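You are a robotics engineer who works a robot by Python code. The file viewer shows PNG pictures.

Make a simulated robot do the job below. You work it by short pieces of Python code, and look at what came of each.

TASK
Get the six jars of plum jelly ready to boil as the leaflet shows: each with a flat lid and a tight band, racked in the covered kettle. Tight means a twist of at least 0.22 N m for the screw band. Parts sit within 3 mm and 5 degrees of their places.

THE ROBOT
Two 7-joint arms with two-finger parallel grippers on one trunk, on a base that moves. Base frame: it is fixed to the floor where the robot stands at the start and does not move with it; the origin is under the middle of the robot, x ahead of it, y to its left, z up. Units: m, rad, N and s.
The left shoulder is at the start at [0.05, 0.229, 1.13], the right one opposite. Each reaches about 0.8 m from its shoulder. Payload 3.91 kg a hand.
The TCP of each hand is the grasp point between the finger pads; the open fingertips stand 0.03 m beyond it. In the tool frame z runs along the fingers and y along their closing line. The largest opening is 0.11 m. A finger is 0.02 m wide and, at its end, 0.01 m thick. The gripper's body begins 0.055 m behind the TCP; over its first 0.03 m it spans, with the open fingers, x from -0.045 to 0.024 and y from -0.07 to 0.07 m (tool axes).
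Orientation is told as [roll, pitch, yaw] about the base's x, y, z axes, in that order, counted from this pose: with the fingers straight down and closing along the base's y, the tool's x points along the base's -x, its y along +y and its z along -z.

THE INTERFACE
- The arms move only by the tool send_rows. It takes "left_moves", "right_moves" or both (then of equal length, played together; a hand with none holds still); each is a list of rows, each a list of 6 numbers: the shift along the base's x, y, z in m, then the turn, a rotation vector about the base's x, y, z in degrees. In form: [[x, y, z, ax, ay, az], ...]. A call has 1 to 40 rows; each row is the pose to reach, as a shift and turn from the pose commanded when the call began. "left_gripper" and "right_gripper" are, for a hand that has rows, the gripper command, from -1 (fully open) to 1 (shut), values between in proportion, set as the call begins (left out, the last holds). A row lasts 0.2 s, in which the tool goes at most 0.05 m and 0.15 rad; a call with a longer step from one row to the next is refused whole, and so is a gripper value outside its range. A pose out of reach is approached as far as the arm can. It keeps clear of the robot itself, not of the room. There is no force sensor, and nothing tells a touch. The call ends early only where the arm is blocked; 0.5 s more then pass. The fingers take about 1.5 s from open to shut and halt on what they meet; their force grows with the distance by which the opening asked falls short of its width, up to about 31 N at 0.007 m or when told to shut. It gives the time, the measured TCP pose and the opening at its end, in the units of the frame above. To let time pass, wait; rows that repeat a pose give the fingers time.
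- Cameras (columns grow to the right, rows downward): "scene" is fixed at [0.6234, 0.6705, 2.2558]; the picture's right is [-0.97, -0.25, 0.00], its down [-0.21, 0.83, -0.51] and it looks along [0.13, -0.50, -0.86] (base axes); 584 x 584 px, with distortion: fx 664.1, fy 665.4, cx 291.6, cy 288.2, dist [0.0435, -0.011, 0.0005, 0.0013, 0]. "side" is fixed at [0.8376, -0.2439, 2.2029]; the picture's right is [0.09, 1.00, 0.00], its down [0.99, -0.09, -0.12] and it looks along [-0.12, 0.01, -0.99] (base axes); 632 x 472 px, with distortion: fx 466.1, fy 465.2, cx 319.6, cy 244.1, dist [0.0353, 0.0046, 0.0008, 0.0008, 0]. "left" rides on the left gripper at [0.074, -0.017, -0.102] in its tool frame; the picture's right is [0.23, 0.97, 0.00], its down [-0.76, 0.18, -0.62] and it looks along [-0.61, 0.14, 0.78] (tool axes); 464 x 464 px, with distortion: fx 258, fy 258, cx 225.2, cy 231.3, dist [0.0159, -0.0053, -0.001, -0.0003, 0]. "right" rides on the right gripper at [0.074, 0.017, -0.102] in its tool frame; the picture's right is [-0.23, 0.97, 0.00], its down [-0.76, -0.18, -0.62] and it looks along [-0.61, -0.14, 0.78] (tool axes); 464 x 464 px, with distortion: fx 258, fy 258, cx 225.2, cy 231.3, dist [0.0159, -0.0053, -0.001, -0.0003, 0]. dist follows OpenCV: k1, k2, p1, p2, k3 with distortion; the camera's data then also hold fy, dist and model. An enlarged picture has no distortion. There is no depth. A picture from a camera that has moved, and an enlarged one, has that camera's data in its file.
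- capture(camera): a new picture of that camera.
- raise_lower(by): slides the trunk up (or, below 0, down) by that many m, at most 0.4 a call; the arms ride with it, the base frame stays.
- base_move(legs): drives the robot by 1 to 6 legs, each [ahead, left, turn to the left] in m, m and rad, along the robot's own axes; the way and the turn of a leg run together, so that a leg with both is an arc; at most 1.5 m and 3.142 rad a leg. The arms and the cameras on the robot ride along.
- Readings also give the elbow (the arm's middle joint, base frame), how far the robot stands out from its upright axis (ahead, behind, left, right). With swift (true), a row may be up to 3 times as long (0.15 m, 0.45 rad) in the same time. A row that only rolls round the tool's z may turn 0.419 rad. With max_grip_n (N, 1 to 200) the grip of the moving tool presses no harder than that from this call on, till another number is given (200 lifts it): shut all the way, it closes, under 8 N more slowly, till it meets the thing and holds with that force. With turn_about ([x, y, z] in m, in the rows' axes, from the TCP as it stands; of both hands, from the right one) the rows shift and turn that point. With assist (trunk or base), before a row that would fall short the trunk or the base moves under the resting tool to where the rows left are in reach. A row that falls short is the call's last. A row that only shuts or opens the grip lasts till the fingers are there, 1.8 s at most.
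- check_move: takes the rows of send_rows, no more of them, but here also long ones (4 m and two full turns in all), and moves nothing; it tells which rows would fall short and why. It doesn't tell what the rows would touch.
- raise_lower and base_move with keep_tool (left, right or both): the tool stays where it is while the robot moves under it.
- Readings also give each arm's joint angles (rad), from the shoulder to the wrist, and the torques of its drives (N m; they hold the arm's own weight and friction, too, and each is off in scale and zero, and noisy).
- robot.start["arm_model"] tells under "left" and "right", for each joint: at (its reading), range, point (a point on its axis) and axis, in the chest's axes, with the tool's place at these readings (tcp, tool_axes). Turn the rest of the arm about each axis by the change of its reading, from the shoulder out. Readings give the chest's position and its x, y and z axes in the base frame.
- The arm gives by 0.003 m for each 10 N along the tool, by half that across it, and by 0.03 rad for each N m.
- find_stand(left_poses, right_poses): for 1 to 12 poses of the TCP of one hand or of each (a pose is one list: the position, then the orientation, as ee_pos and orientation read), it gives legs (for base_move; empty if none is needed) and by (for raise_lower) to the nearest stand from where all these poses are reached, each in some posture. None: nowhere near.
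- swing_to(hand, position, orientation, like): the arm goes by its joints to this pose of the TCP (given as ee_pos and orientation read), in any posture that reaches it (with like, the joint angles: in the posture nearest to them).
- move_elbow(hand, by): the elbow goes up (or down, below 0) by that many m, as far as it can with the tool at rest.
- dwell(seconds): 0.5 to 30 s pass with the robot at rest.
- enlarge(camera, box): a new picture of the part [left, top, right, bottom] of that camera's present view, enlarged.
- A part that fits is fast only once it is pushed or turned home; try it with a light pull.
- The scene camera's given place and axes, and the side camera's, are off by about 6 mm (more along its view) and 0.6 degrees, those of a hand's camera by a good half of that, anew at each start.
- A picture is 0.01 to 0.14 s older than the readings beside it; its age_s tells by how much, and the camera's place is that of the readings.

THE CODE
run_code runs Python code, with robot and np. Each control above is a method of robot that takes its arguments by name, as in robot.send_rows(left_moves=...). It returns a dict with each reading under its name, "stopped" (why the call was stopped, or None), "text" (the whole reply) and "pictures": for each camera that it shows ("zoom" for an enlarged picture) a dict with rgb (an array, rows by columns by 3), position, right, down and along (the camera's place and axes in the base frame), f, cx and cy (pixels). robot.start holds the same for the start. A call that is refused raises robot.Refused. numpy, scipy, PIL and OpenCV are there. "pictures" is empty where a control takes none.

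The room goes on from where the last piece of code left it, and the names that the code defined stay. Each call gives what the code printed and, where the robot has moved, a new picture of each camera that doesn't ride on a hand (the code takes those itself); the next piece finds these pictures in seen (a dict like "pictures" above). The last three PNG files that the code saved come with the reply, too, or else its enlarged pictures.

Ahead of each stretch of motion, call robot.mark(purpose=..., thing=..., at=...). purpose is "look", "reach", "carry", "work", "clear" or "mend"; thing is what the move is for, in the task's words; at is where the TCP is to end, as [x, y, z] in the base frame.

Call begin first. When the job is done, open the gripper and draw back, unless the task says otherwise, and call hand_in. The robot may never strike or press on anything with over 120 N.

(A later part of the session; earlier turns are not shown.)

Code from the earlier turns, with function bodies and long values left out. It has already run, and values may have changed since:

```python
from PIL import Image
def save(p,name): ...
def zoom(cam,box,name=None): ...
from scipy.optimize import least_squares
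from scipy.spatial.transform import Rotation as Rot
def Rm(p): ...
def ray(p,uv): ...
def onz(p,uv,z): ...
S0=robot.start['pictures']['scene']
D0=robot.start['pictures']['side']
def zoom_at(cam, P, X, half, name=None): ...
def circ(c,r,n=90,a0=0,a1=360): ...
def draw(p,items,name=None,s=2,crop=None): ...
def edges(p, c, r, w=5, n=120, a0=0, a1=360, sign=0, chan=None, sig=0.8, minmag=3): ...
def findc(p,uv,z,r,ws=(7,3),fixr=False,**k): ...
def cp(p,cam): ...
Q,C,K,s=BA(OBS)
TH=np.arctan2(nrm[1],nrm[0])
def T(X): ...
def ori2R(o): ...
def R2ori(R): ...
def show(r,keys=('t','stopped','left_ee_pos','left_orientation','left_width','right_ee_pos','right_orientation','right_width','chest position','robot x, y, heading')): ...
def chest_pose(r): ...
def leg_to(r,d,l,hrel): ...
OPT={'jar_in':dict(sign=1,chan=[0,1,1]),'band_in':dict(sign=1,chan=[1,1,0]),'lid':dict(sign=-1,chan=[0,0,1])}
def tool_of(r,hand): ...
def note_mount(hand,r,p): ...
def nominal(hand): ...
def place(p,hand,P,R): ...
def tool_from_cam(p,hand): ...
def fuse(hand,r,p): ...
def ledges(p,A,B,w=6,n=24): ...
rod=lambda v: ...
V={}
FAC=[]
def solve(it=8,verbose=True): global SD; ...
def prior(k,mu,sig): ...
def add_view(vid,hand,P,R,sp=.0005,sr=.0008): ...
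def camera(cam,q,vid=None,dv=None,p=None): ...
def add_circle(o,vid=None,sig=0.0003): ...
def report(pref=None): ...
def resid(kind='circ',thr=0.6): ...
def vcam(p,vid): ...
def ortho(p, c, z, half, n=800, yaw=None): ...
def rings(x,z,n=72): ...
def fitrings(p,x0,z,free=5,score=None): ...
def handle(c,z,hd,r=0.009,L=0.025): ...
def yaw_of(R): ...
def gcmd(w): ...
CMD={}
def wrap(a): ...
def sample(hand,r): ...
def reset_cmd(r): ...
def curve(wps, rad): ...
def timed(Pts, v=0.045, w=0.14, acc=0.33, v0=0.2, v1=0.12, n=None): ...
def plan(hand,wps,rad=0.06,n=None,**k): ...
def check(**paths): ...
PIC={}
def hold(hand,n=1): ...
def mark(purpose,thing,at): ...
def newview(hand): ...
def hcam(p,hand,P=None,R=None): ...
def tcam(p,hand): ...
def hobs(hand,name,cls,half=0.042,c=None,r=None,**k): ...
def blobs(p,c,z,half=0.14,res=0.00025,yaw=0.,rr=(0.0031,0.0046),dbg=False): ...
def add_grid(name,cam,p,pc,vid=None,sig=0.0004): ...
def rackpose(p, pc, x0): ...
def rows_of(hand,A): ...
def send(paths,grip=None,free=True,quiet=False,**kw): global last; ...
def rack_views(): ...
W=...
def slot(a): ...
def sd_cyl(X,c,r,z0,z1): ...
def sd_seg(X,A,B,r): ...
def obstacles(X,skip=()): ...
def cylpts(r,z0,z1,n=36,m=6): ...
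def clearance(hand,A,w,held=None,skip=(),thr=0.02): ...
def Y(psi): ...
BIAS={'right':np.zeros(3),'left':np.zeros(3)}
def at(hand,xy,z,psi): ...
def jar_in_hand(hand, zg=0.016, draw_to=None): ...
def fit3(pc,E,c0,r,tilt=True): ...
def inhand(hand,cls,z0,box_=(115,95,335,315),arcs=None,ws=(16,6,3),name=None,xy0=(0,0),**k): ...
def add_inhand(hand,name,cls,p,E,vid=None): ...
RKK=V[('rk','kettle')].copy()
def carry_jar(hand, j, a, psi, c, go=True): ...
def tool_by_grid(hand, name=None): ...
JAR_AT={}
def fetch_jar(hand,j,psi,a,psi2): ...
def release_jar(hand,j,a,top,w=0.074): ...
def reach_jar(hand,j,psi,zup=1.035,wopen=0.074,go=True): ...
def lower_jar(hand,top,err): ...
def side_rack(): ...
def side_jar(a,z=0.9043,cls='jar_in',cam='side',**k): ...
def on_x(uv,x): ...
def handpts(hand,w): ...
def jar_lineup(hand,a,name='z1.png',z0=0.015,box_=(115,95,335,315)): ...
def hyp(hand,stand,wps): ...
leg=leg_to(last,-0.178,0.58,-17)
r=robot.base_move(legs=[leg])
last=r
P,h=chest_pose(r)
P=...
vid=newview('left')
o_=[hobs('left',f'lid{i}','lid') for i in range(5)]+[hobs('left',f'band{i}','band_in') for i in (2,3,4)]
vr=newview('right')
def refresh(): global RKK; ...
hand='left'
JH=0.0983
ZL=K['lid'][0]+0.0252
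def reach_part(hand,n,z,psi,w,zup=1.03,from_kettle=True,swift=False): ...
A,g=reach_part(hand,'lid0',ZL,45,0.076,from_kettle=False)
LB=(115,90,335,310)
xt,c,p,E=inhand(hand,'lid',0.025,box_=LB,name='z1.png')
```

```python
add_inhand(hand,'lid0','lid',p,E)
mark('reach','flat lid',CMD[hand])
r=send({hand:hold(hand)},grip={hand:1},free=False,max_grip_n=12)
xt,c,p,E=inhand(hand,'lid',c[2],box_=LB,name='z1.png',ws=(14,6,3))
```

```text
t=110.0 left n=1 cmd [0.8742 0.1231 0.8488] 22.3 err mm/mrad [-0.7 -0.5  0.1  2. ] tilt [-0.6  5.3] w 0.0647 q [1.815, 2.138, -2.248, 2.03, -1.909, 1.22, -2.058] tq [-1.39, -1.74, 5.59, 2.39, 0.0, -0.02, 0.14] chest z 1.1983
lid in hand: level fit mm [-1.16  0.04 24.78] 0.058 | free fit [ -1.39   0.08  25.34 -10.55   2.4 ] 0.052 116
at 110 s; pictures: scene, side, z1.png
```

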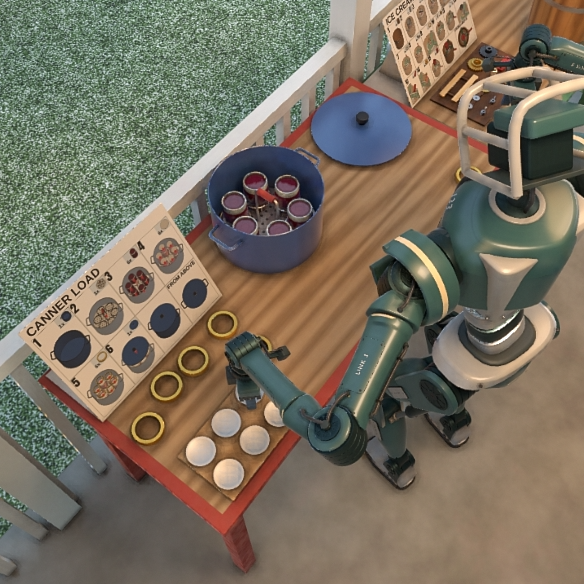

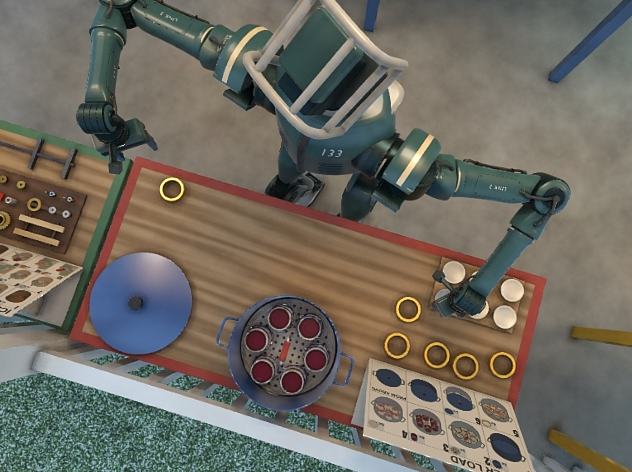

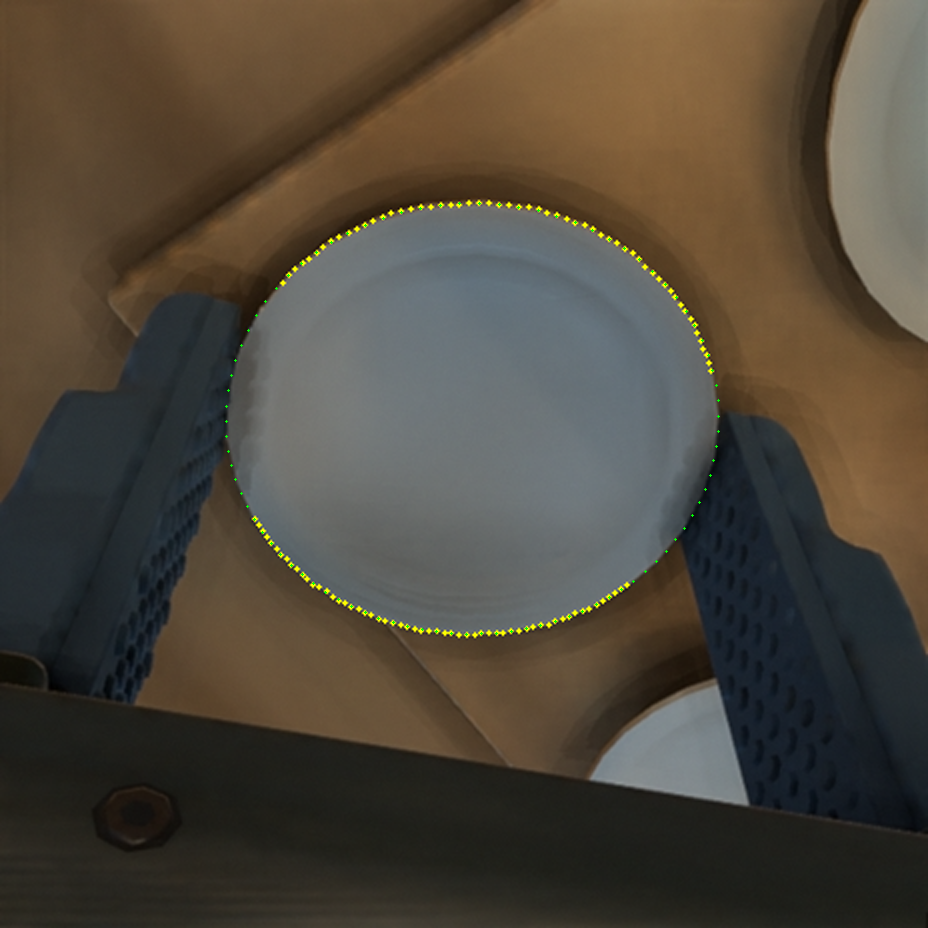

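```python
ZK=K['jar_k'][0]; ZJ0=RKK[2]-0.0006
for a in JAR_AT: W['jars'][JAR_AT[a]][2]=ZK-JH
TOPS={a:('jar_in',np.r_[C[f'k{a}'],ZK]) for a in JAR_AT}   # the ring that is seen on top of each jar
def occluded(X,o,hand,P,R,w,heldr,heldz,own=None):
    # are the points X hidden from the camera at o?
    L=np.linalg.norm(X-o,axis=1); t=np.linspace(0.03,1,70)[None,:]*(1-0.006/L[:,None]); Yp=(o+(X-o)[:,None,:]*t[...,None]).reshape(-1,3)
    ob=obstacles(Yp,skip=('table','leaflet','cover')+((own,) if own else ())); m=np.minimum.reduce([v for k,v in ob.items() if not k.startswith(('lid','band'))])<0.001
    Lc=(Yp-P)@R; x,y,z=Lc.T; ay=np.abs(y)
    m|=(np.abs(x)<0.0145)&(ay>w/2-0.0015)&(ay<w/2+0.0165)&(z<0.0315)
    m|=(x<0.027)&(x>-0.046)&(ay<0.075)&(z<-0.053)
    m=m.reshape(len(X),-1).any(1)
    if heldr:
        for zz in heldz[1:]:
            oc=(o-P)@R; Xc=(X-P)@R; tt=(zz-oc[2])/(Xc[:,2]-oc[2]); H=oc+(Xc-oc)*tt[:,None]
            m|=(tt<1)&(np.linalg.norm(H[:,:2]-heldz[0],axis=1)<heldr+0.001)
    return m
def locate(hand,w,heldr=0,heldz=None,name=None,skip=()):
    # the tool's true pose from the jars' tops and the rack's holes
    P0,R0_,_=PIC[hand]; pics=[zoom(hand,b) for b in ([0,0,240,240],[224,0,464,240],[100,60,350,310])]; q=np.zeros(6)
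    for wpx in (9,4,2.5):
        P,R=P0+q[:3],rod(q[3:])@R0_; obs=[]
        for p in pics:
            pc=hcam(p,hand,P,R); o=pc['position']
            for a,(cls,c) in TOPS.items():
                if a in skip: continue
                r=K[cls][1]; E=edges(pc,c,r,w=wpx,n=90,minmag=6,**OPT[cls])
                if len(E)<3: continue
                X=np.atleast_2d(onz(pc,E,c[2])); ok=~occluded(X,o,hand,P,R,w,heldr,heldz,own=JAR_AT[a])
                if ok.sum()>=4: obs.append((p,E[ok],c,r,a,ray(p,E[ok])@Rm(p).T))
        def f(q):
            pc=hcam(pics[0],hand,P0+q[:3],rod(q[3:])@R0_); o=pc['position']; M=Rm(pc); out=[q[:3]/0.001,q[3:]/0.001]
            for p,E,c,r,a,v in obs:
                w_=v@M; X=o[:2]+w_[:,:2]*((c[2]-o[2])/w_[:,2])[:,None]; out.append((np.linalg.norm(X-c[:2],axis=1)-r)/0.0004)
            return np.concatenate(out)
        s_=least_squares(f,q,x_scale=.001,loss='cauchy' if wpx<9 else 'soft_l1',f_scale=1.0 if wpx>3 else 0.6); q=s_.x
    cnt={}
    for ob in obs: cnt[ob[4]]=cnt.get(ob[4],0)+len(ob[1])
    sd=np.sqrt(np.diag(np.linalg.inv(s_.jac.T@s_.jac)))
    print('locate',cnt,'corr',np.round(q*1000,2),'sd',np.round(sd[:3]*1000,2),'med res mm',round(np.median(np.abs(s_.fun[6:]))*0.4,3))
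    P,R=P0+q[:3],rod(q[3:])@R0_
    if name:
        p=zoom(hand,[0,0,464,464]); pc=hcam(p,hand,P,R); its=[np.vstack([circ(c,K[cls][1]) for cls,c in TOPS.values()])]
        if obs: its.append(np.vstack([np.atleast_2d(onz(hcam(ob[0],hand,P,R),ob[1],ob[2][2])) for ob in obs]))
        draw(pc,its,name,s=3,crop=(0,0,464,310))
    return P,R
def carry_part(hand,a,psi,c,zhover,w,r,h,zup=1.03,skip=()):
    g=CMD[hand].copy(); off=ori2R([0,0,Y(psi)])@np.r_[c[:2],0]
    e=at(hand,C[f'k{a}']-off[:2],zhover+c[2],psi); top=e.copy(); top[2]=zup; e1=e.copy(); e1[2]=max(0.965,e[2]+0.012)
    d=top-g; L=np.linalg.norm(d[:2]); ss=np.arange(0,L,.002); s1=ss[np.linalg.norm(g[:2]+ss[:,None]*d[:2]/L-C['kettle'],axis=1)<0.146+0.09][0]
    w1=g+[0,0,0.035,0]; w2=g+d*max(s1/L,0.15); w2[2]=zup
    A=plan(hand,[w1,w2,top,e1,e],rad=[0.02,0.06,0.03,0.005],v0=0.1,v1=0.06,w=0.145); ck=check(**{hand:A})
    print(len(A),clearance(hand,A,w,cylpts(r,c[2],c[2]+h,m=2),skip=skip),ck); assert 'every row' in ck; return A,e
def lid_lineup(hand,a,z0,name='z1.png'):
    xt,c,p,E=inhand(hand,'lid',z0[2],box_=LB,ws=(10,4,3),xy0=z0[:2],**LIDOPT)
    P,R=locate(hand,0.065,0.033,[c[:2],c[2],c[2]+0.0015],name); top=P+R@c; err=top[:2]-C[f'k{a}']
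    print('lid top',top,'above rim mm',round((top[2]-ZK)*1000,2),'off its jar mm',np.round(err*1000,2),'bias',np.round((P-CMD[hand][:3])*1000,2)); return top,err,c
LIDOPT={}
BIAS['left']=np.array([-0.0003,0.0,-0.0003])
W['lids'].pop('lid0')
A,e=carry_part(hand,330,0,c,ZK+0.0095,0.065,0.033,0.0015)
mark('carry','flat lid',e); send({hand:A})
p=zoom(hand,list(LB)); save(p,'z2.png')
top,err,c2=lid_lineup(hand,330,c)
```

```text
20 {('hand', 'kettle'): (0.0189, 0.939), ('hand', 'jar1'): (0.0102, 0.939), ('hand', 'jar4'): (0.0026, 0.939), ('held', 'lid1'): (0.0193, 0.849), ('held', 'jar4'): (0.0063, 0.939), ('held', 'jar3'): (0.0195, 0.939)} every row is in reach
t=114.4 left n=20 cmd [ 1.0128 -0.4184  0.9394] -22.7 err mm/mrad [ 0.9 -1.7 -1.3  2.3] tilt [-0.  -0.1] w 0.0646 q [1.536, 0.227, -1.841, 0.611, -1.361, 1.382, -2.47] tq [18.77, 1.06, 3.42, -1.13, -0.07, -0.08, 0.15] chest z 1.1957
lid in hand: level fit mm [-1.31  0.14 25.55] 0.052 | free fit [-1.54  0.17 26.06 -8.71  1.88] 0.049 116
locate {270: 75, 30: 57, 90: 15} corr [-0.62  0.35  0.63 -0.06 -0.22 -1.54] sd [0.08 0.08 0.15] med res mm 0.035
lid top [ 1.0143 -0.4202  0.9132] above rim mm 8.35 off its jar mm [ 0.78 -1.35] bias [ 0.29 -1.39 -0.68]
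at 114 s; pictures: scene, side, z2.png, z1.png
```

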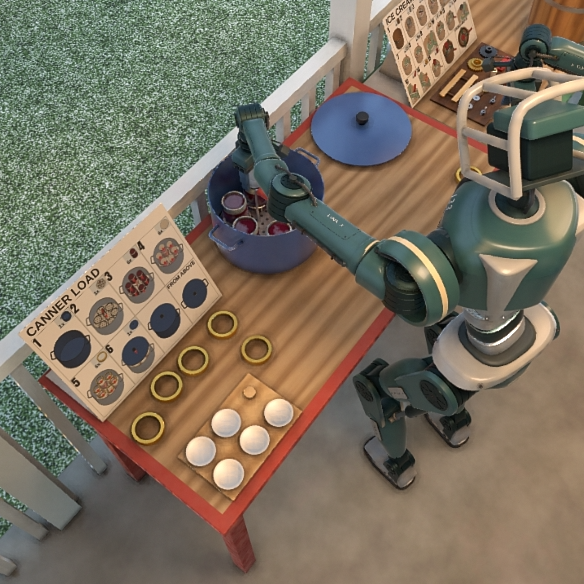

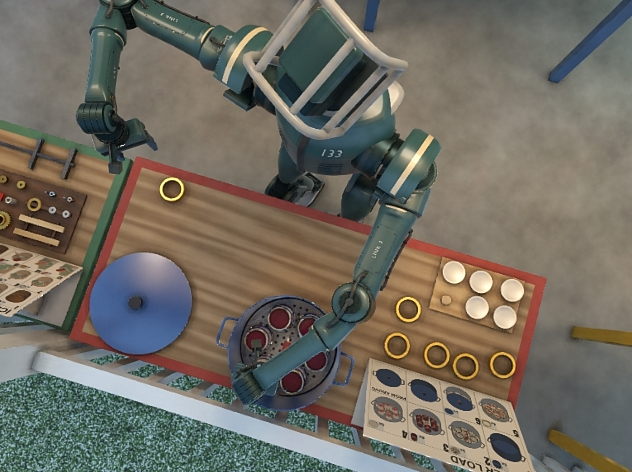

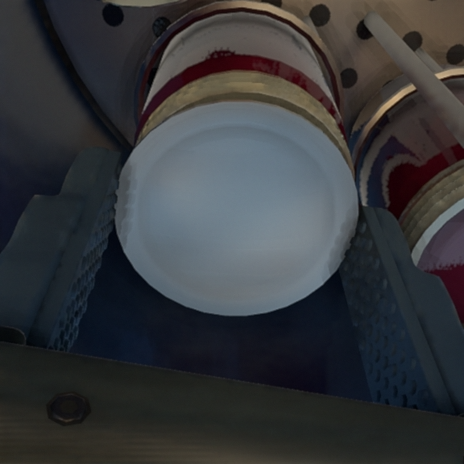

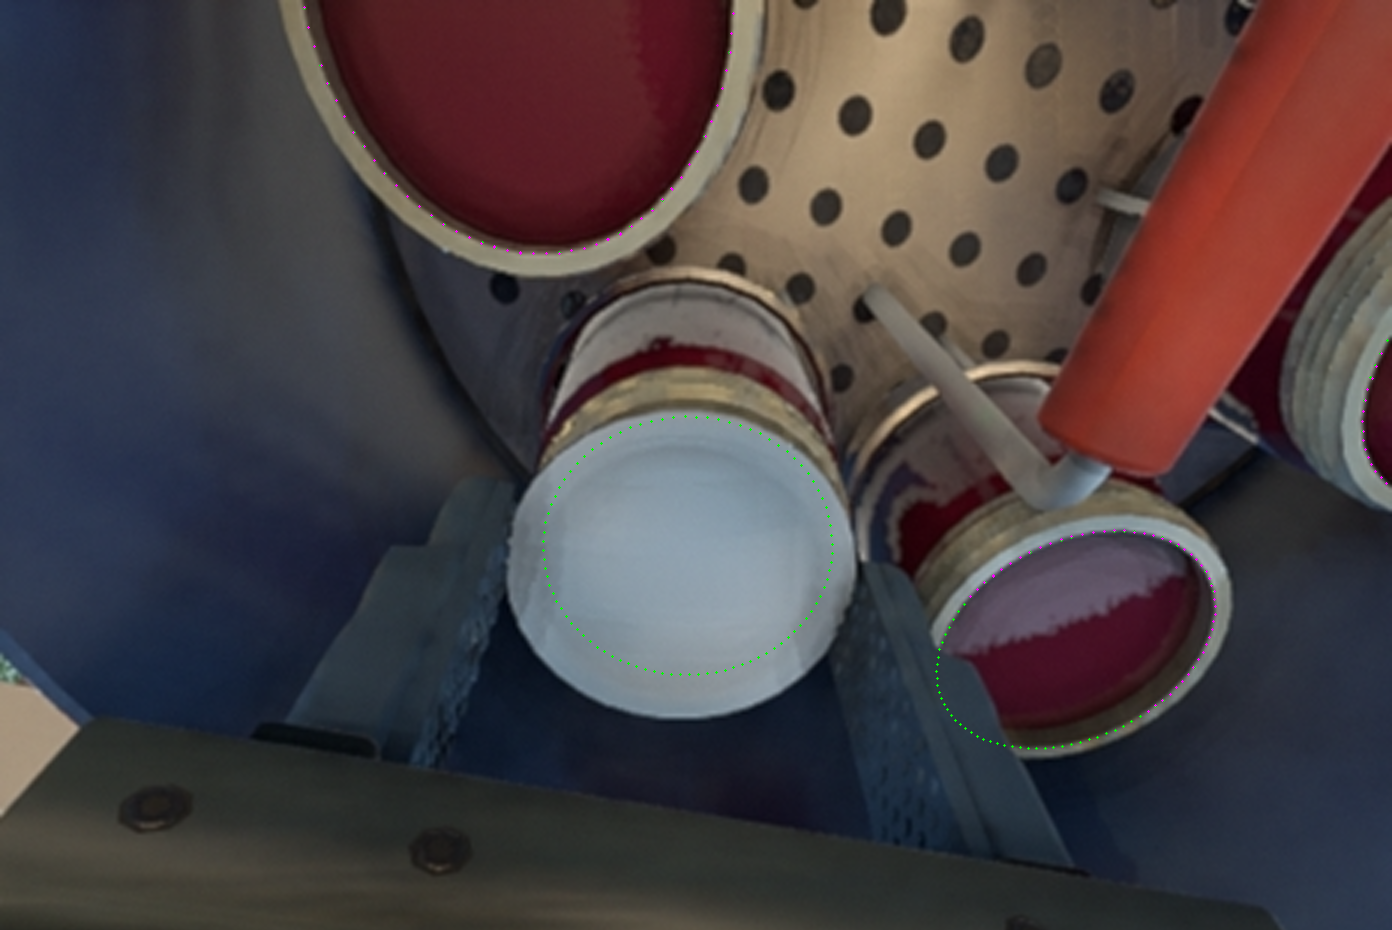

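```python
def lower_part(hand,err,dz,thing,first=0.4,n=4):
    s0=CMD[hand].copy(); d=np.r_[-np.array(err),0,0]; f=np.linspace(0,1,n+1)[1:]
    A=np.array([s0+d*min(1,t/first)+[0,0,dz*(3*t*t-2*t**3),0] for t in f])
    mark('carry',thing,A[-1]); return send({hand:A},free=False)
lower_part(hand,err*0.75,-0.0068,'flat lid')
top,err,c2=lid_lineup(hand,330,c2)
```

```text
t=115.5 left n=4 cmd [ 1.0122 -0.4174  0.9326] -22.7 err mm/mrad [-0.4 -0.7 -0.8  1.9] tilt [-0.3 -0.4] w 0.0646 q [1.529, 0.237, -1.845, 0.632, -1.365, 1.37, -2.459] tq [18.98, 1.44, 3.67, -0.91, -0.02, -0.05, 0.24] chest z 1.1957
lid in hand: level fit mm [-1.52  0.16 25.78] 0.046 | free fit [-1.55  0.12 25.83 -0.38  4.29] 0.04 115
locate {270: 81, 30: 46, 90: 12} corr [-0.52  0.05  0.72  0.04 -0.24 -1.52] sd [0.08 0.08 0.14] med res mm 0.036
lid top [ 1.0128 -0.4186  0.9068] above rim mm 1.97 off its jar mm [-0.8   0.29] bias [-0.91 -0.68 -0.04]
at 116 s; pictures: scene, side, z1.png
```

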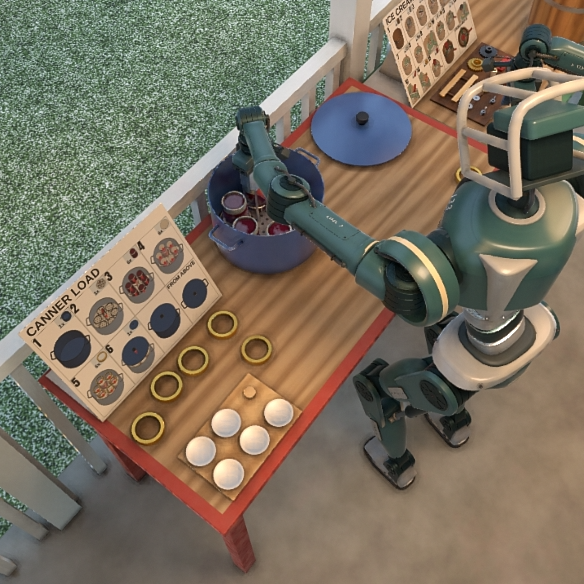

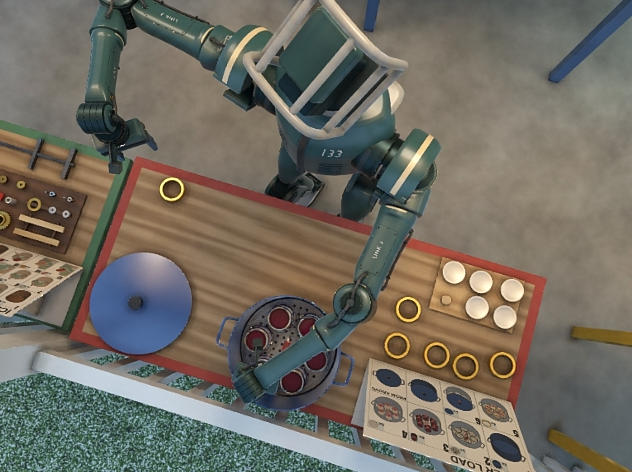

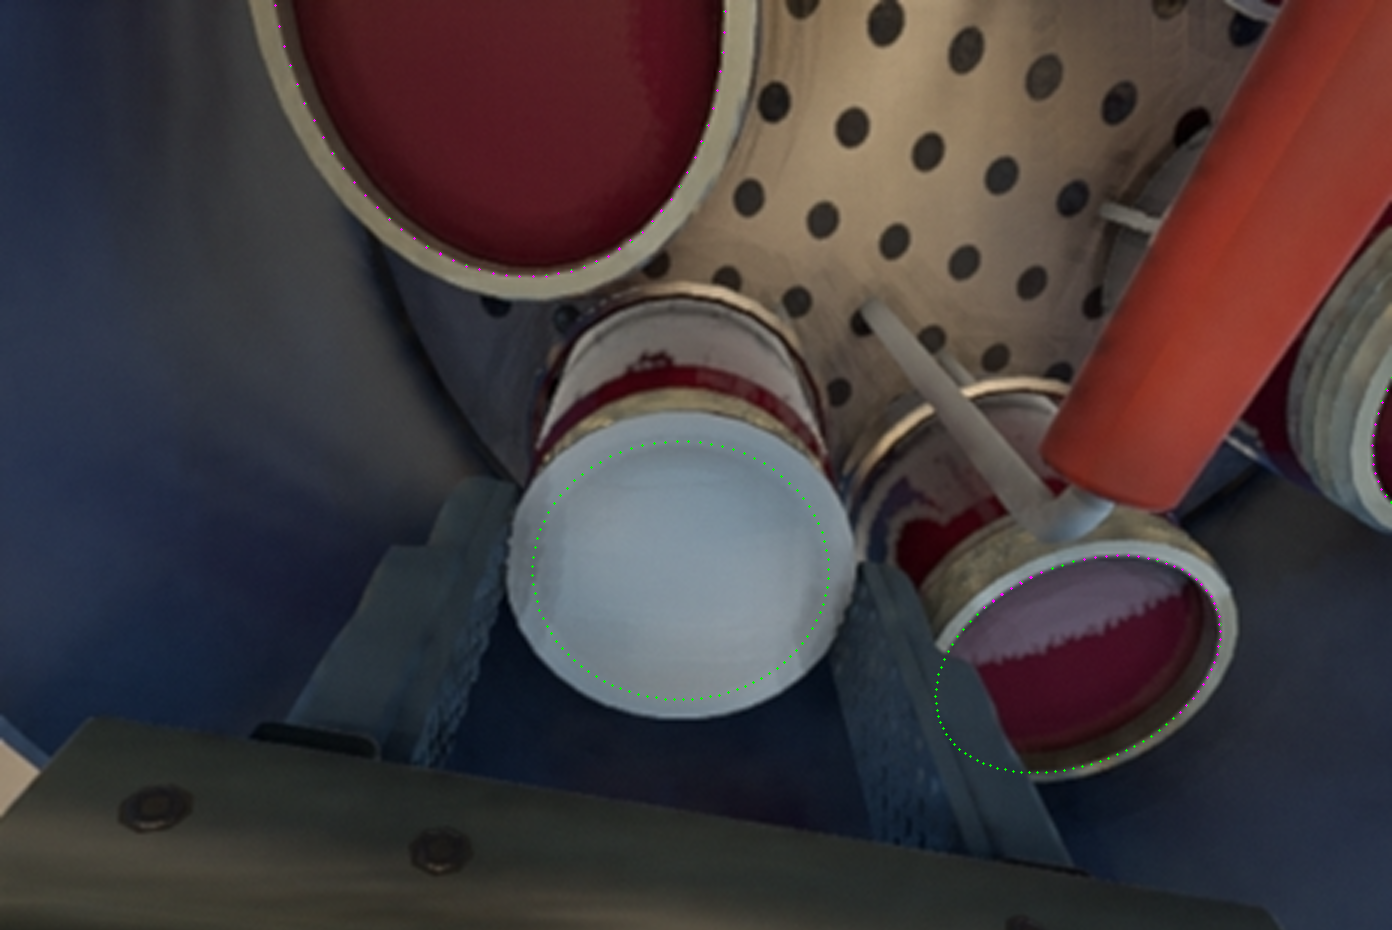

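```python
lower_part(hand,np.array([-0.0004,0.00015]),-0.0008,'flat lid',n=2)
top,err,c2=lid_lineup(hand,330,c2)
```

```text
t=116.1 left n=2 cmd [ 1.0126 -0.4176  0.9318] -22.7 err mm/mrad [ 0.5 -0.2 -0.   3.7] tilt [-0.4 -2.6] w 0.0646 q [1.527, 0.237, -1.843, 0.627, -1.365, 1.37, -2.463] tq [18.76, 0.54, 4.18, -0.91, 0.06, 0.11, 0.12] chest z 1.1957
lid in hand: level fit mm [-1.54  0.15 25.8 ] 0.041 | free fit [-1.58  0.12 25.89 -1.01  4.16] 0.035 115
locate {270: 78, 30: 46, 90: 12} corr [-0.8   0.03  0.96 -0.08 -0.06 -2.5 ] sd [0.08 0.08 0.15] med res mm 0.039
lid top [ 1.0139 -0.4182  0.907 ] above rim mm 2.12 off its jar mm [0.3  0.67] bias [-0.28 -0.14  0.93]
at 116 s; pictures: scene, side, z1.png
```

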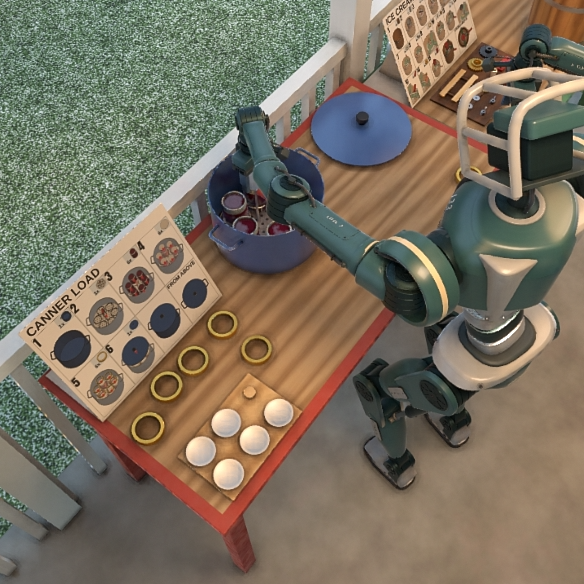

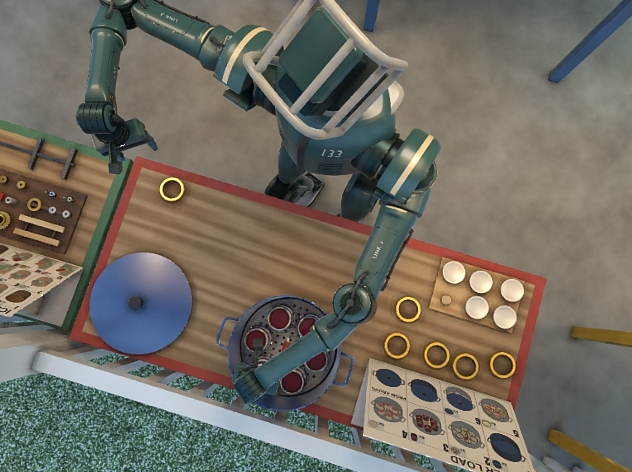

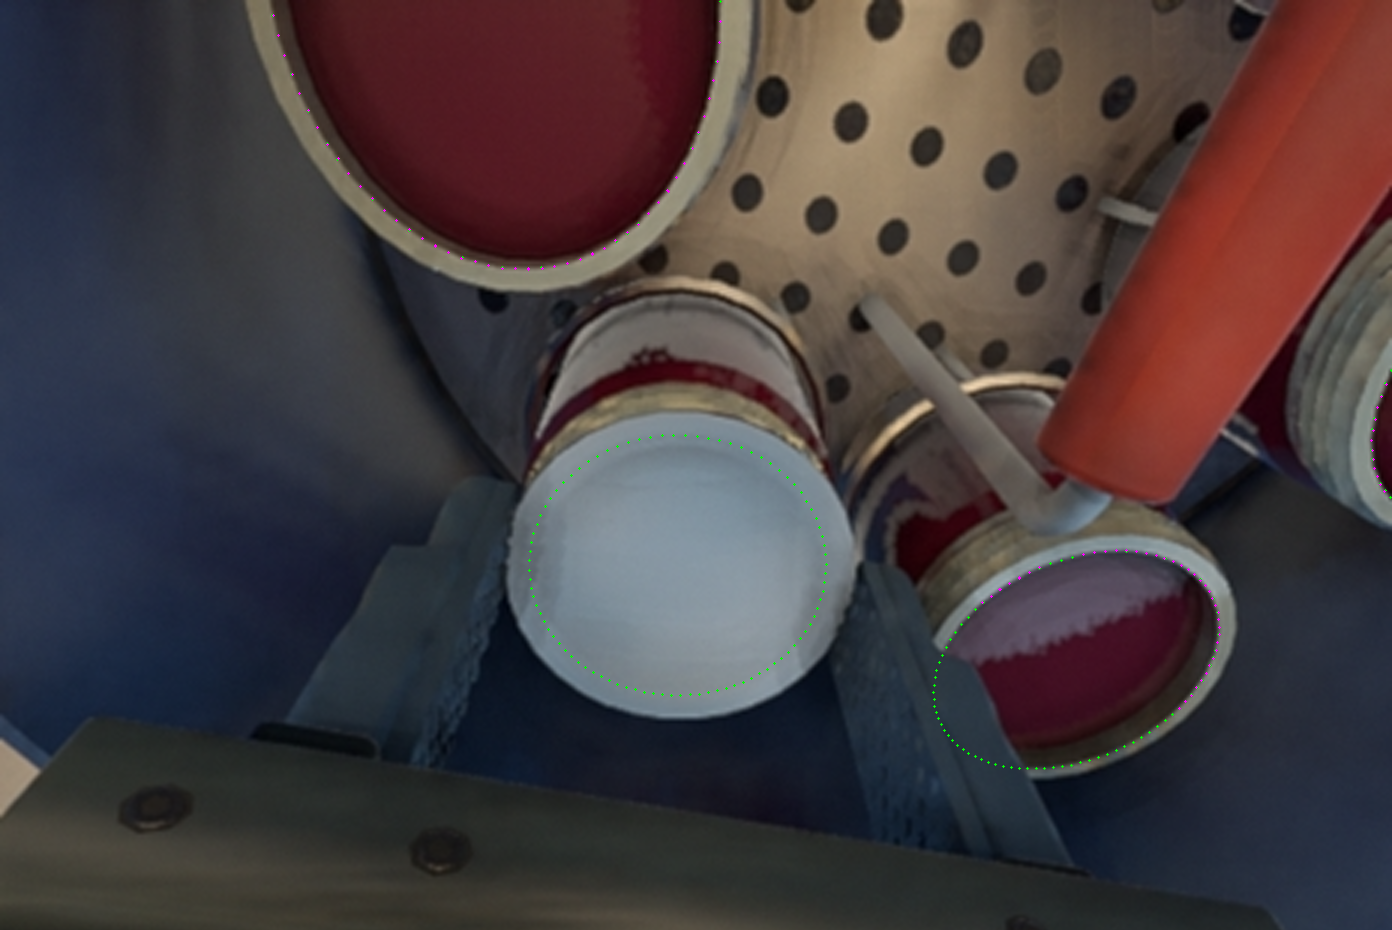

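```python
def release_part(hand,thing,w=0.074):
    mark('clear',thing,np.r_[CMD[hand][:2],1.03]); return send({hand:hold(hand)},grip={hand:gcmd(w)},free=False,quiet=True)
def side_lid(a,z=None,cam='side',name=None):
    z=z or ZK+0.002; c=np.r_[C[f'k{a}'],z]; P0,ck={'side':(D0,'d'),'scene':(S0,'s')}[cam]; p=zoom_at(cam,P0,c,0.05,name)
    cc,rr,E,q=findc(cp(p,ck),c,z,K['lid'][1],ws=(8,4,2.5),fixr=True,**OPT['lid']); print('lid on',a,cam,cc,len(E),np.round(q,4),'off its jar mm',np.round((cc[:2]-C[f'k{a}'])*1000,2)); return cc,p,E
def reach_lid(n,psi):
    A,g=reach_part(hand,n,ZL,psi,0.074); mark('reach','flat lid',g); send({hand:A})
    xt,c,p,E=inhand(hand,'lid',0.0245,box_=LB); return c,p,E
release_part(hand,'flat lid')
c,p,E=reach_lid('lid1',45)
cc,_,_=side_lid(330,name='z1.png'); side_lid(330,cam='scene',name='z2.png');
```

```text
22 {('hand', 'kettle'): (0.0143, 0.932), ('hand', 'jar1'): (0.0046, 0.935), ('hand', 'jar4'): (0.0034, 0.932), ('hand', 'lid1'): (0.0036, 0.853), ('hand', 'lid3'): (0.0181, 0.853)} every row is in reach
t=121.4 left n=22 cmd [0.7957 0.1559 0.8491] 22.3 err mm/mrad [ 0.6  0.1 -1.2 -2.6] tilt [-3.5 -1.3] w 0.0747 q [1.449, 2.311, -2.138, 2.203, -1.929, 0.998, -2.084] tq [-3.07, 2.04, 4.54, 2.08, 0.0, 0.02, 0.05] chest z 1.1936
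lid in hand: level fit mm [ 1.09 -0.42 24.78] 0.058 | free fit [ 1.08 -0.48 24.83 -0.66  6.4 ] 0.041 116
lid on 330 side [ 1.0138 -0.4183  0.9068] 117 [1.     0.0001] off its jar mm [0.24 0.58]
lid on 330 scene [ 1.0136 -0.4178  0.9068] 113 [1.     0.0001] off its jar mm [0.05 1.03]
at 121 s; pictures: scene, side, z1.png, z2.png
```

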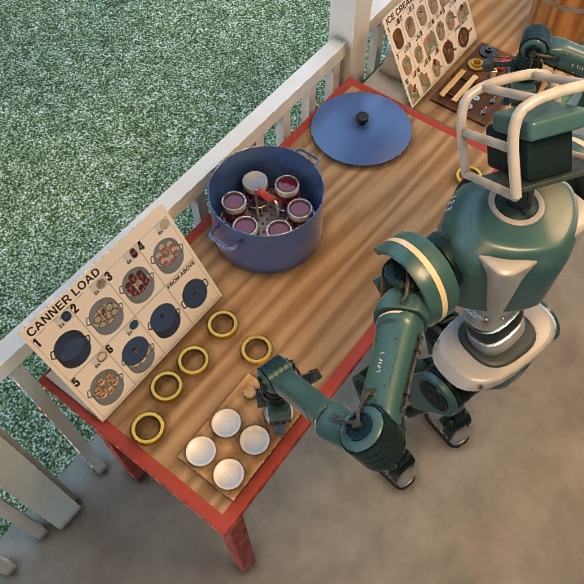

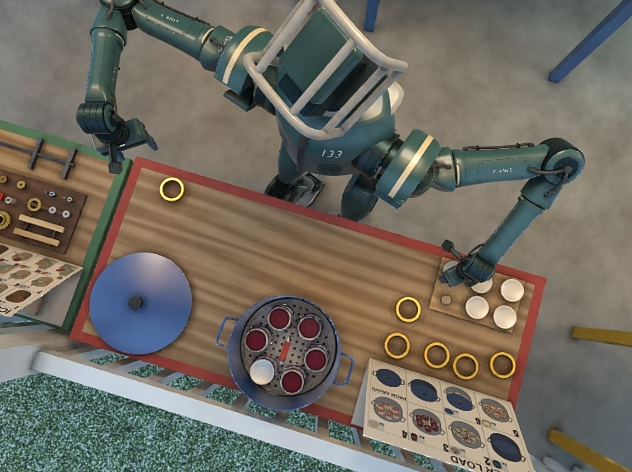

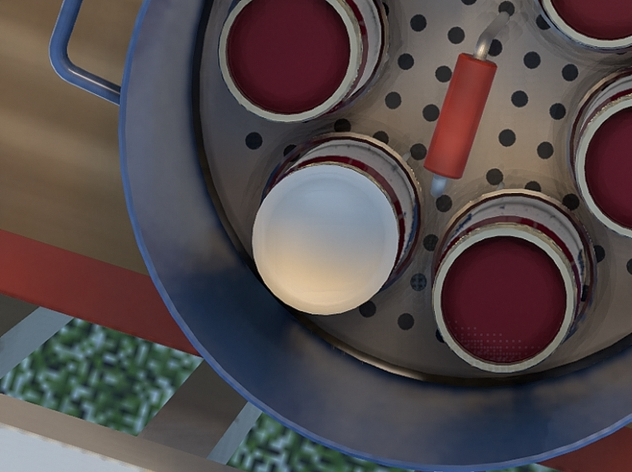

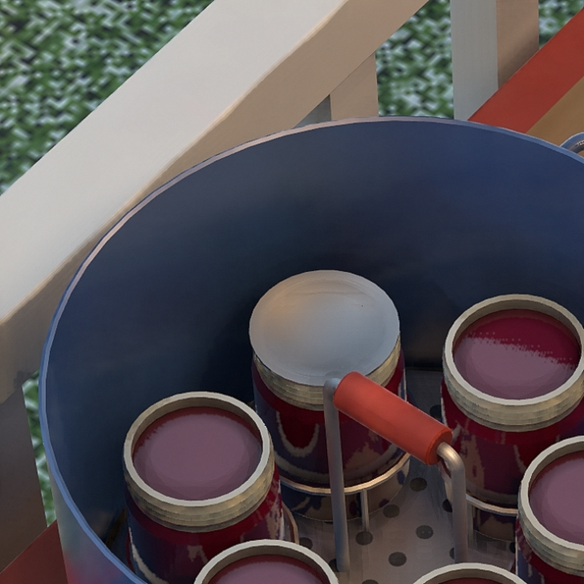

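```python
ZLK=ZK+0.0014; LID_AT={}
def note_lid(a):
    cc,p,E=side_lid(a,ZLK); TOPS[a]=('lid',cc); LID_AT[a]=cc
note_lid(330)
def shrink(err,d=0.0005):
    n=np.linalg.norm(err); return err*max(n-d,0.25*n)/n if n>0.0003 else err*0
def place_lid(n,c,p,E,a,psi):
    assert np.abs(c[:2]).max()<0.003 and 0.022<c[2]<0.0268
    add_inhand(hand,n,'lid',p,E)
    r=send({hand:hold(hand)},grip={hand:1},free=False,quiet=True); print('width',r[hand+'_width']); assert 0.063<r[hand+'_width']<0.067
    xt,c,p,E=inhand(hand,'lid',c[2],box_=LB,ws=(14,6,3)); assert np.abs(c[:2]).max()<0.003 and c[2]<0.0275
    W['lids'].pop(n)
    A,e=carry_part(hand,a,psi,c,ZK+0.008,0.065,0.033,0.0015)
    mark('carry','flat lid',e); r=send({hand:np.vstack([A,A[-1:]])}); assert r[hand+'_width']>0.06
    top,err,c2=lid_lineup(hand,a,c); assert np.abs(err).max()<0.004 and abs(c2[2]-c[2])<0.002
    lower_part(hand,shrink(err),-(top[2]-ZK-0.0016),'flat lid')
    return lid_lineup(hand,a,c2)
BIAS['left']=np.array([-0.0002,-0.0004,-0.0001])
top,err,c2=place_lid('lid1',c,p,E,30,45)
```

```text
lid on 330 side [ 1.0139 -0.4183  0.9062] 117 [1.     0.0001] off its jar mm [0.32 0.5 ]
width 0.0649
lid in hand: level fit mm [ 0.73  0.09 24.81] 0.052 | free fit [ 0.73  0.02 24.84 -0.75  6.61] 0.046 116
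20 {('hand', 'lid3'): (0.019, 0.849), ('hand', 'jar0'): (0.0104, 0.938), ('hand', 'jar1'): (0.0009, 0.938), ('held', 'lid3'): (0.0159, 0.849), ('held', 'jar1'): (0.0046, 0.938)} every row is in reach
t=127.1 left n=21 cmd [ 1.0495 -0.3403  0.9377] 22.3 err mm/mrad [-0.3 -1.2  0.5 -1.9] tilt [ 3.  -0.2] w 0.0649 q [1.473, 0.499, -1.607, 0.852, -1.581, 1.454, -1.703] tq [18.0, 1.8, 4.83, 0.91, 0.14, 0.05, 0.11] chest z 1.1927
lid in hand: level fit mm [ 0.59  0.12 24.98] 0.052 | free fit [ 0.6   0.13 24.97 -0.04 -1.14] 0.049 116
locate {330: 79, 90: 118} corr [-0.01 -0.06  0.06 -0.57  0.01  0.03] sd [0.07 0.08 0.12] med res mm 0.037
lid top [ 1.0486 -0.3416  0.9134] above rim mm 8.52 off its jar mm [-0.01 -0.72] bias [-0.34 -1.26  0.59]
t=128.2 left n=4 cmd [ 1.0495 -0.3401  0.9308] 22.3 err mm/mrad [-0.1 -1.3  4.6 -3.7] tilt [5.5 0.2] w 0.0648 q [1.468, 0.494, -1.609, 0.843, -1.583, 1.452, -1.707] tq [12.53, 1.15, 3.04, 0.55, 0.18, -0.2, 0.2] chest z 1.1926
lid in hand: level fit mm [ 0.52  0.12 25.06] 0.043 | free fit [ 0.6   0.09 24.86  3.76  0.55] 0.041 116
locate {330: 79, 90: 118} corr [-0.59 -0.23  0.42 -0.    0.04  0.45] sd [0.06 0.07 0.11] med res mm 0.037
lid top [ 1.0483 -0.3415  0.9108] above rim mm 5.98 off its jar mm [-0.26 -0.62] bias [-0.65 -1.48  5.05]
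at 128 s; pictures: scene, side, z1.png
```

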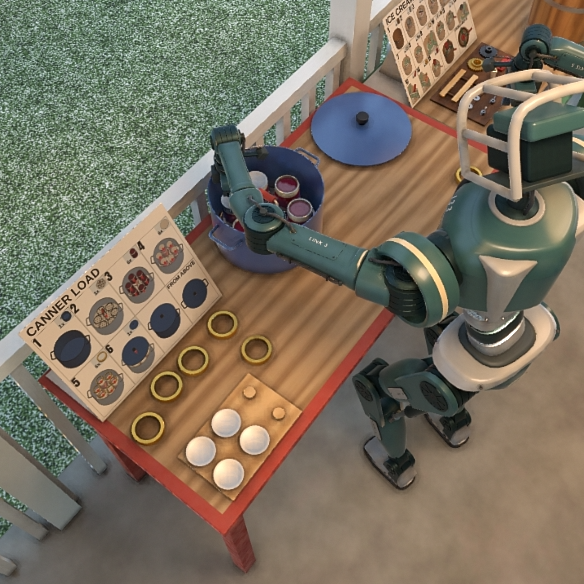

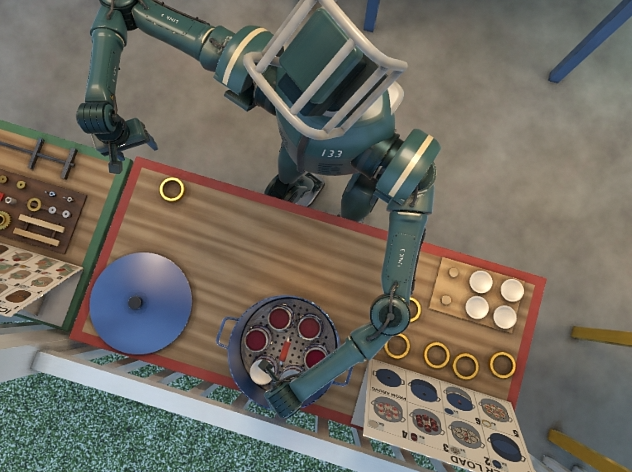

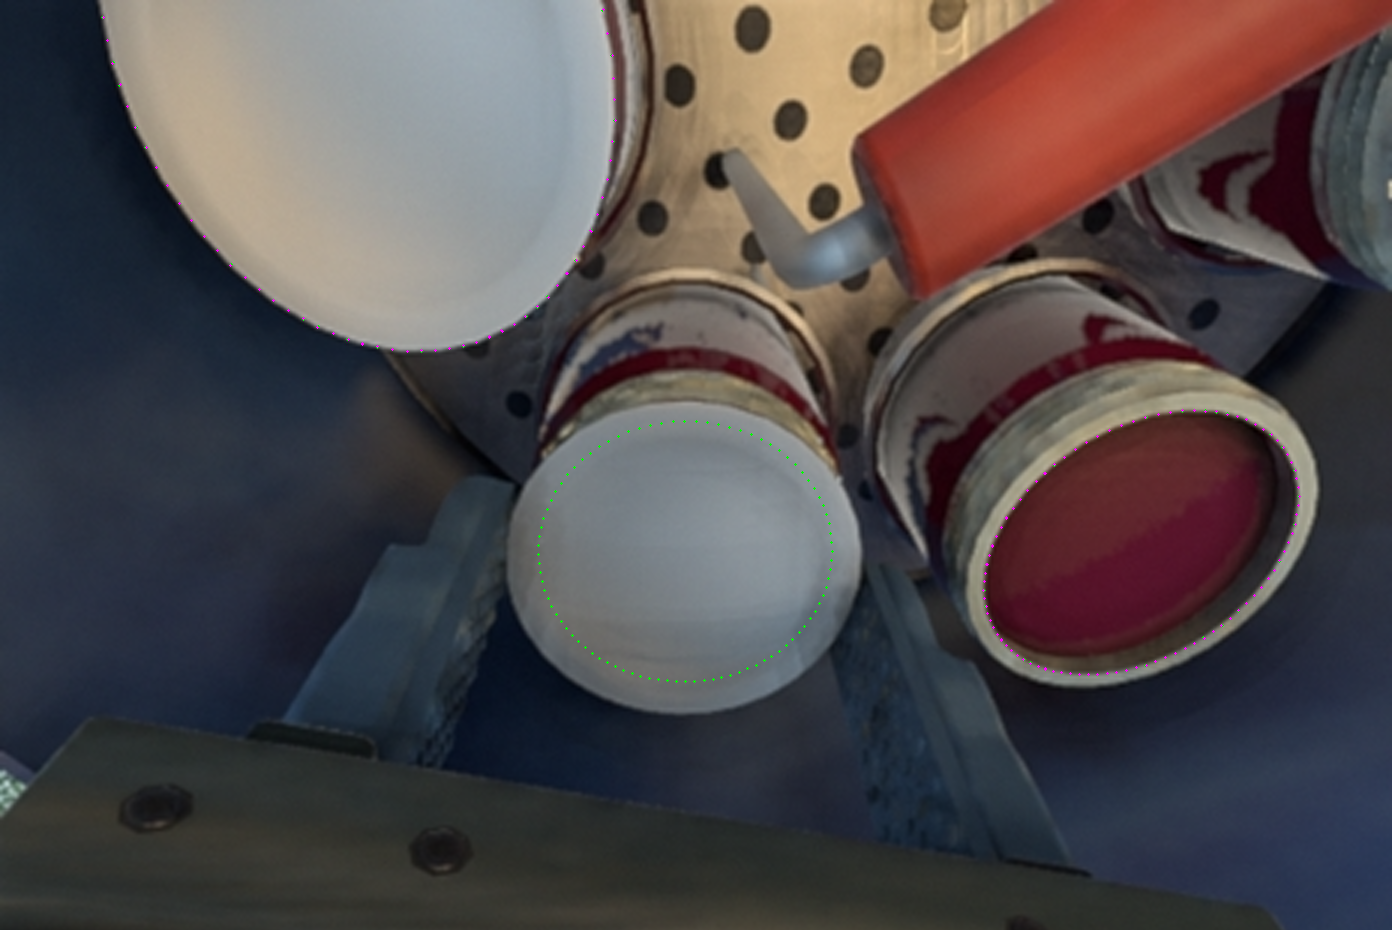

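```python
s0=CMD[hand].copy(); b=s0+[0.0001,0.0003,0.0044,0]
mark('carry','flat lid',b); send({hand:np.array([(s0+b)/2,b])},free=False)
top,err,c2=lid_lineup(hand,30,c2)
```

```text
t=128.9 left n=2 cmd [ 1.0496 -0.3398  0.9352] 22.3 err mm/mrad [-0.1 -0.3 -1.2 -2.3] tilt [-0.4  1.6] w 0.0649 q [1.468, 0.504, -1.607, 0.86, -1.583, 1.445, -1.698] tq [17.22, 1.87, 5.28, 0.61, -0.04, 0.05, 0.08] chest z 1.193
lid in hand: level fit mm [ 0.52  0.14 25.06] 0.045 | free fit [ 0.64  0.1  24.79  5.   -0.42] 0.04 116
locate {330: 78, 90: 118} corr [-0.84 -0.5   0.59  0.29  0.    0.16] sd [0.06 0.07 0.11] med res mm 0.034
lid top [ 1.0481 -0.3407  0.9096] above rim mm 4.74 off its jar mm [-0.51  0.27] bias [-0.95 -0.77 -0.6 ]
at 129 s; pictures: scene, side, z1.png
```

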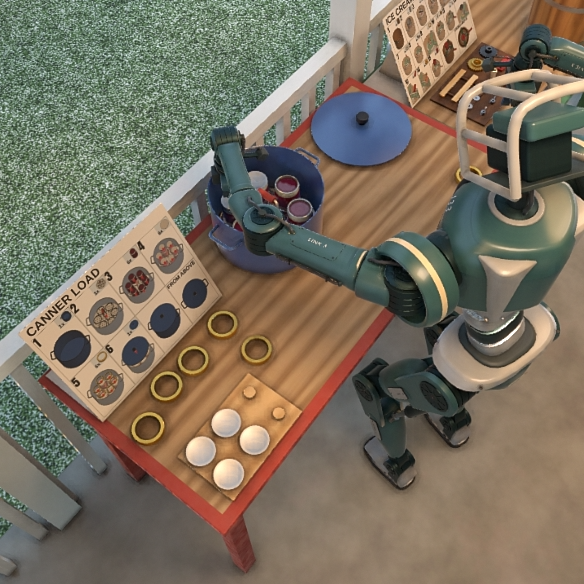

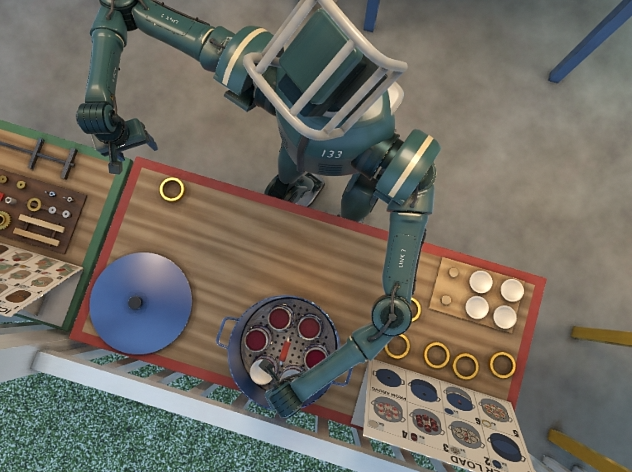

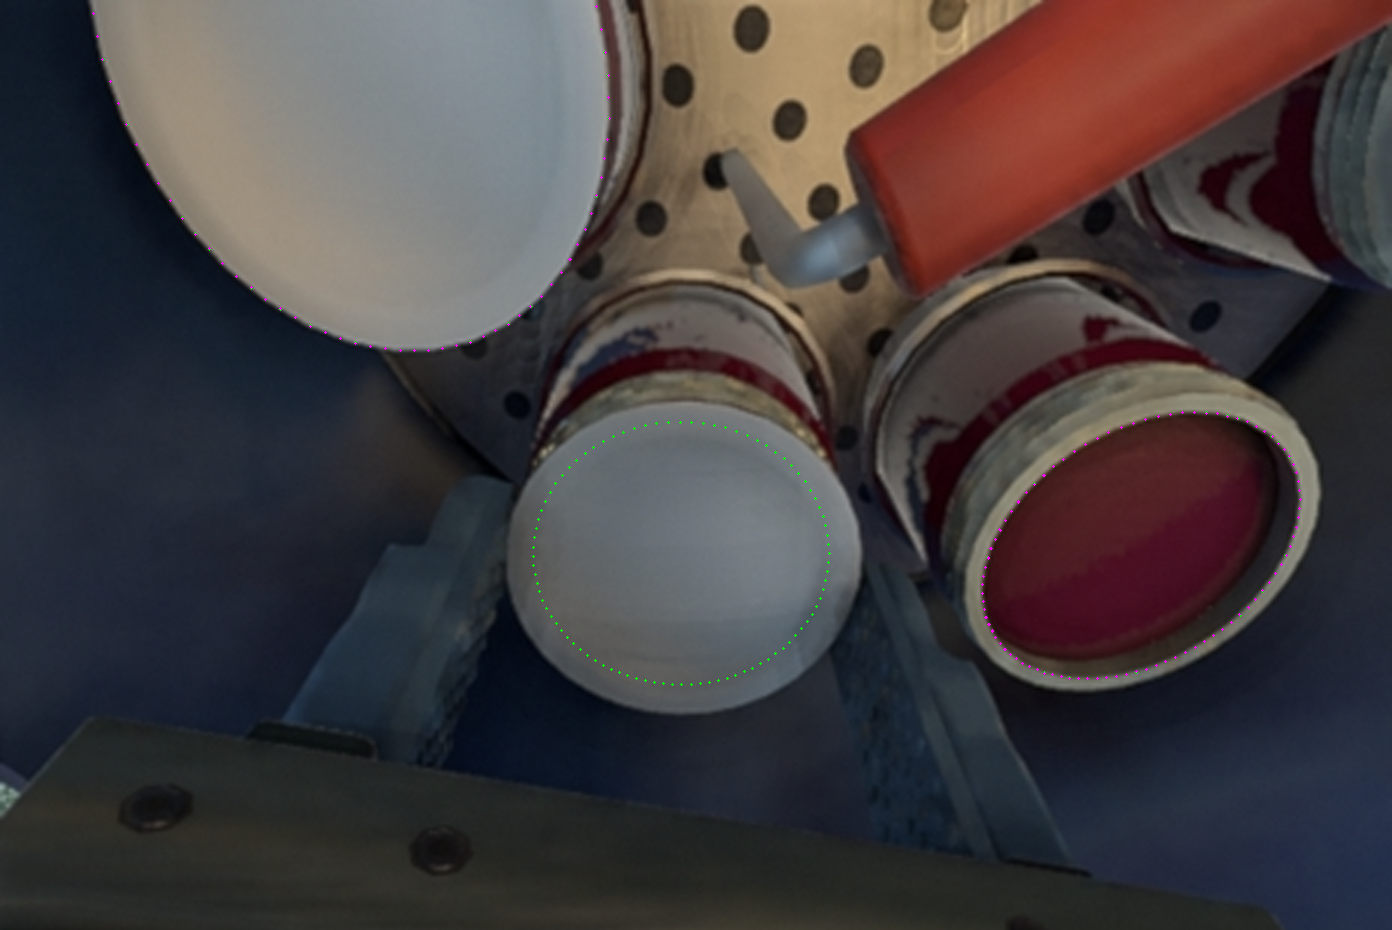

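```python
lower_part(hand,np.zeros(2),-0.0033,'flat lid',n=3)
top,err,c2=lid_lineup(hand,30,c2)
```

```text
t=129.6 left n=3 cmd [ 1.0496 -0.3398  0.9319] 22.3 err mm/mrad [-0.4 -0.7 -0.4 -2.4] tilt [1.2 2.2] w 0.0649 q [1.463, 0.503, -1.609, 0.855, -1.583, 1.442, -1.702] tq [17.39, 0.6, 4.58, 0.06, 0.02, -0.01, 0.1] chest z 1.1931
lid in hand: level fit mm [ 0.51  0.13 25.07] 0.047 | free fit [ 0.63  0.09 24.78  5.37  0.  ] 0.04 115
locate {330: 77, 90: 116} corr [-0.39  0.06  0.65 -0.1  -0.06  0.53] sd [0.06 0.07 0.1 ] med res mm 0.037
lid top [ 1.0482 -0.3405  0.9071] above rim mm 2.25 off its jar mm [-0.34  0.4 ] bias [-0.77 -0.67  0.23]
at 130 s; pictures: scene, side, z1.png
```

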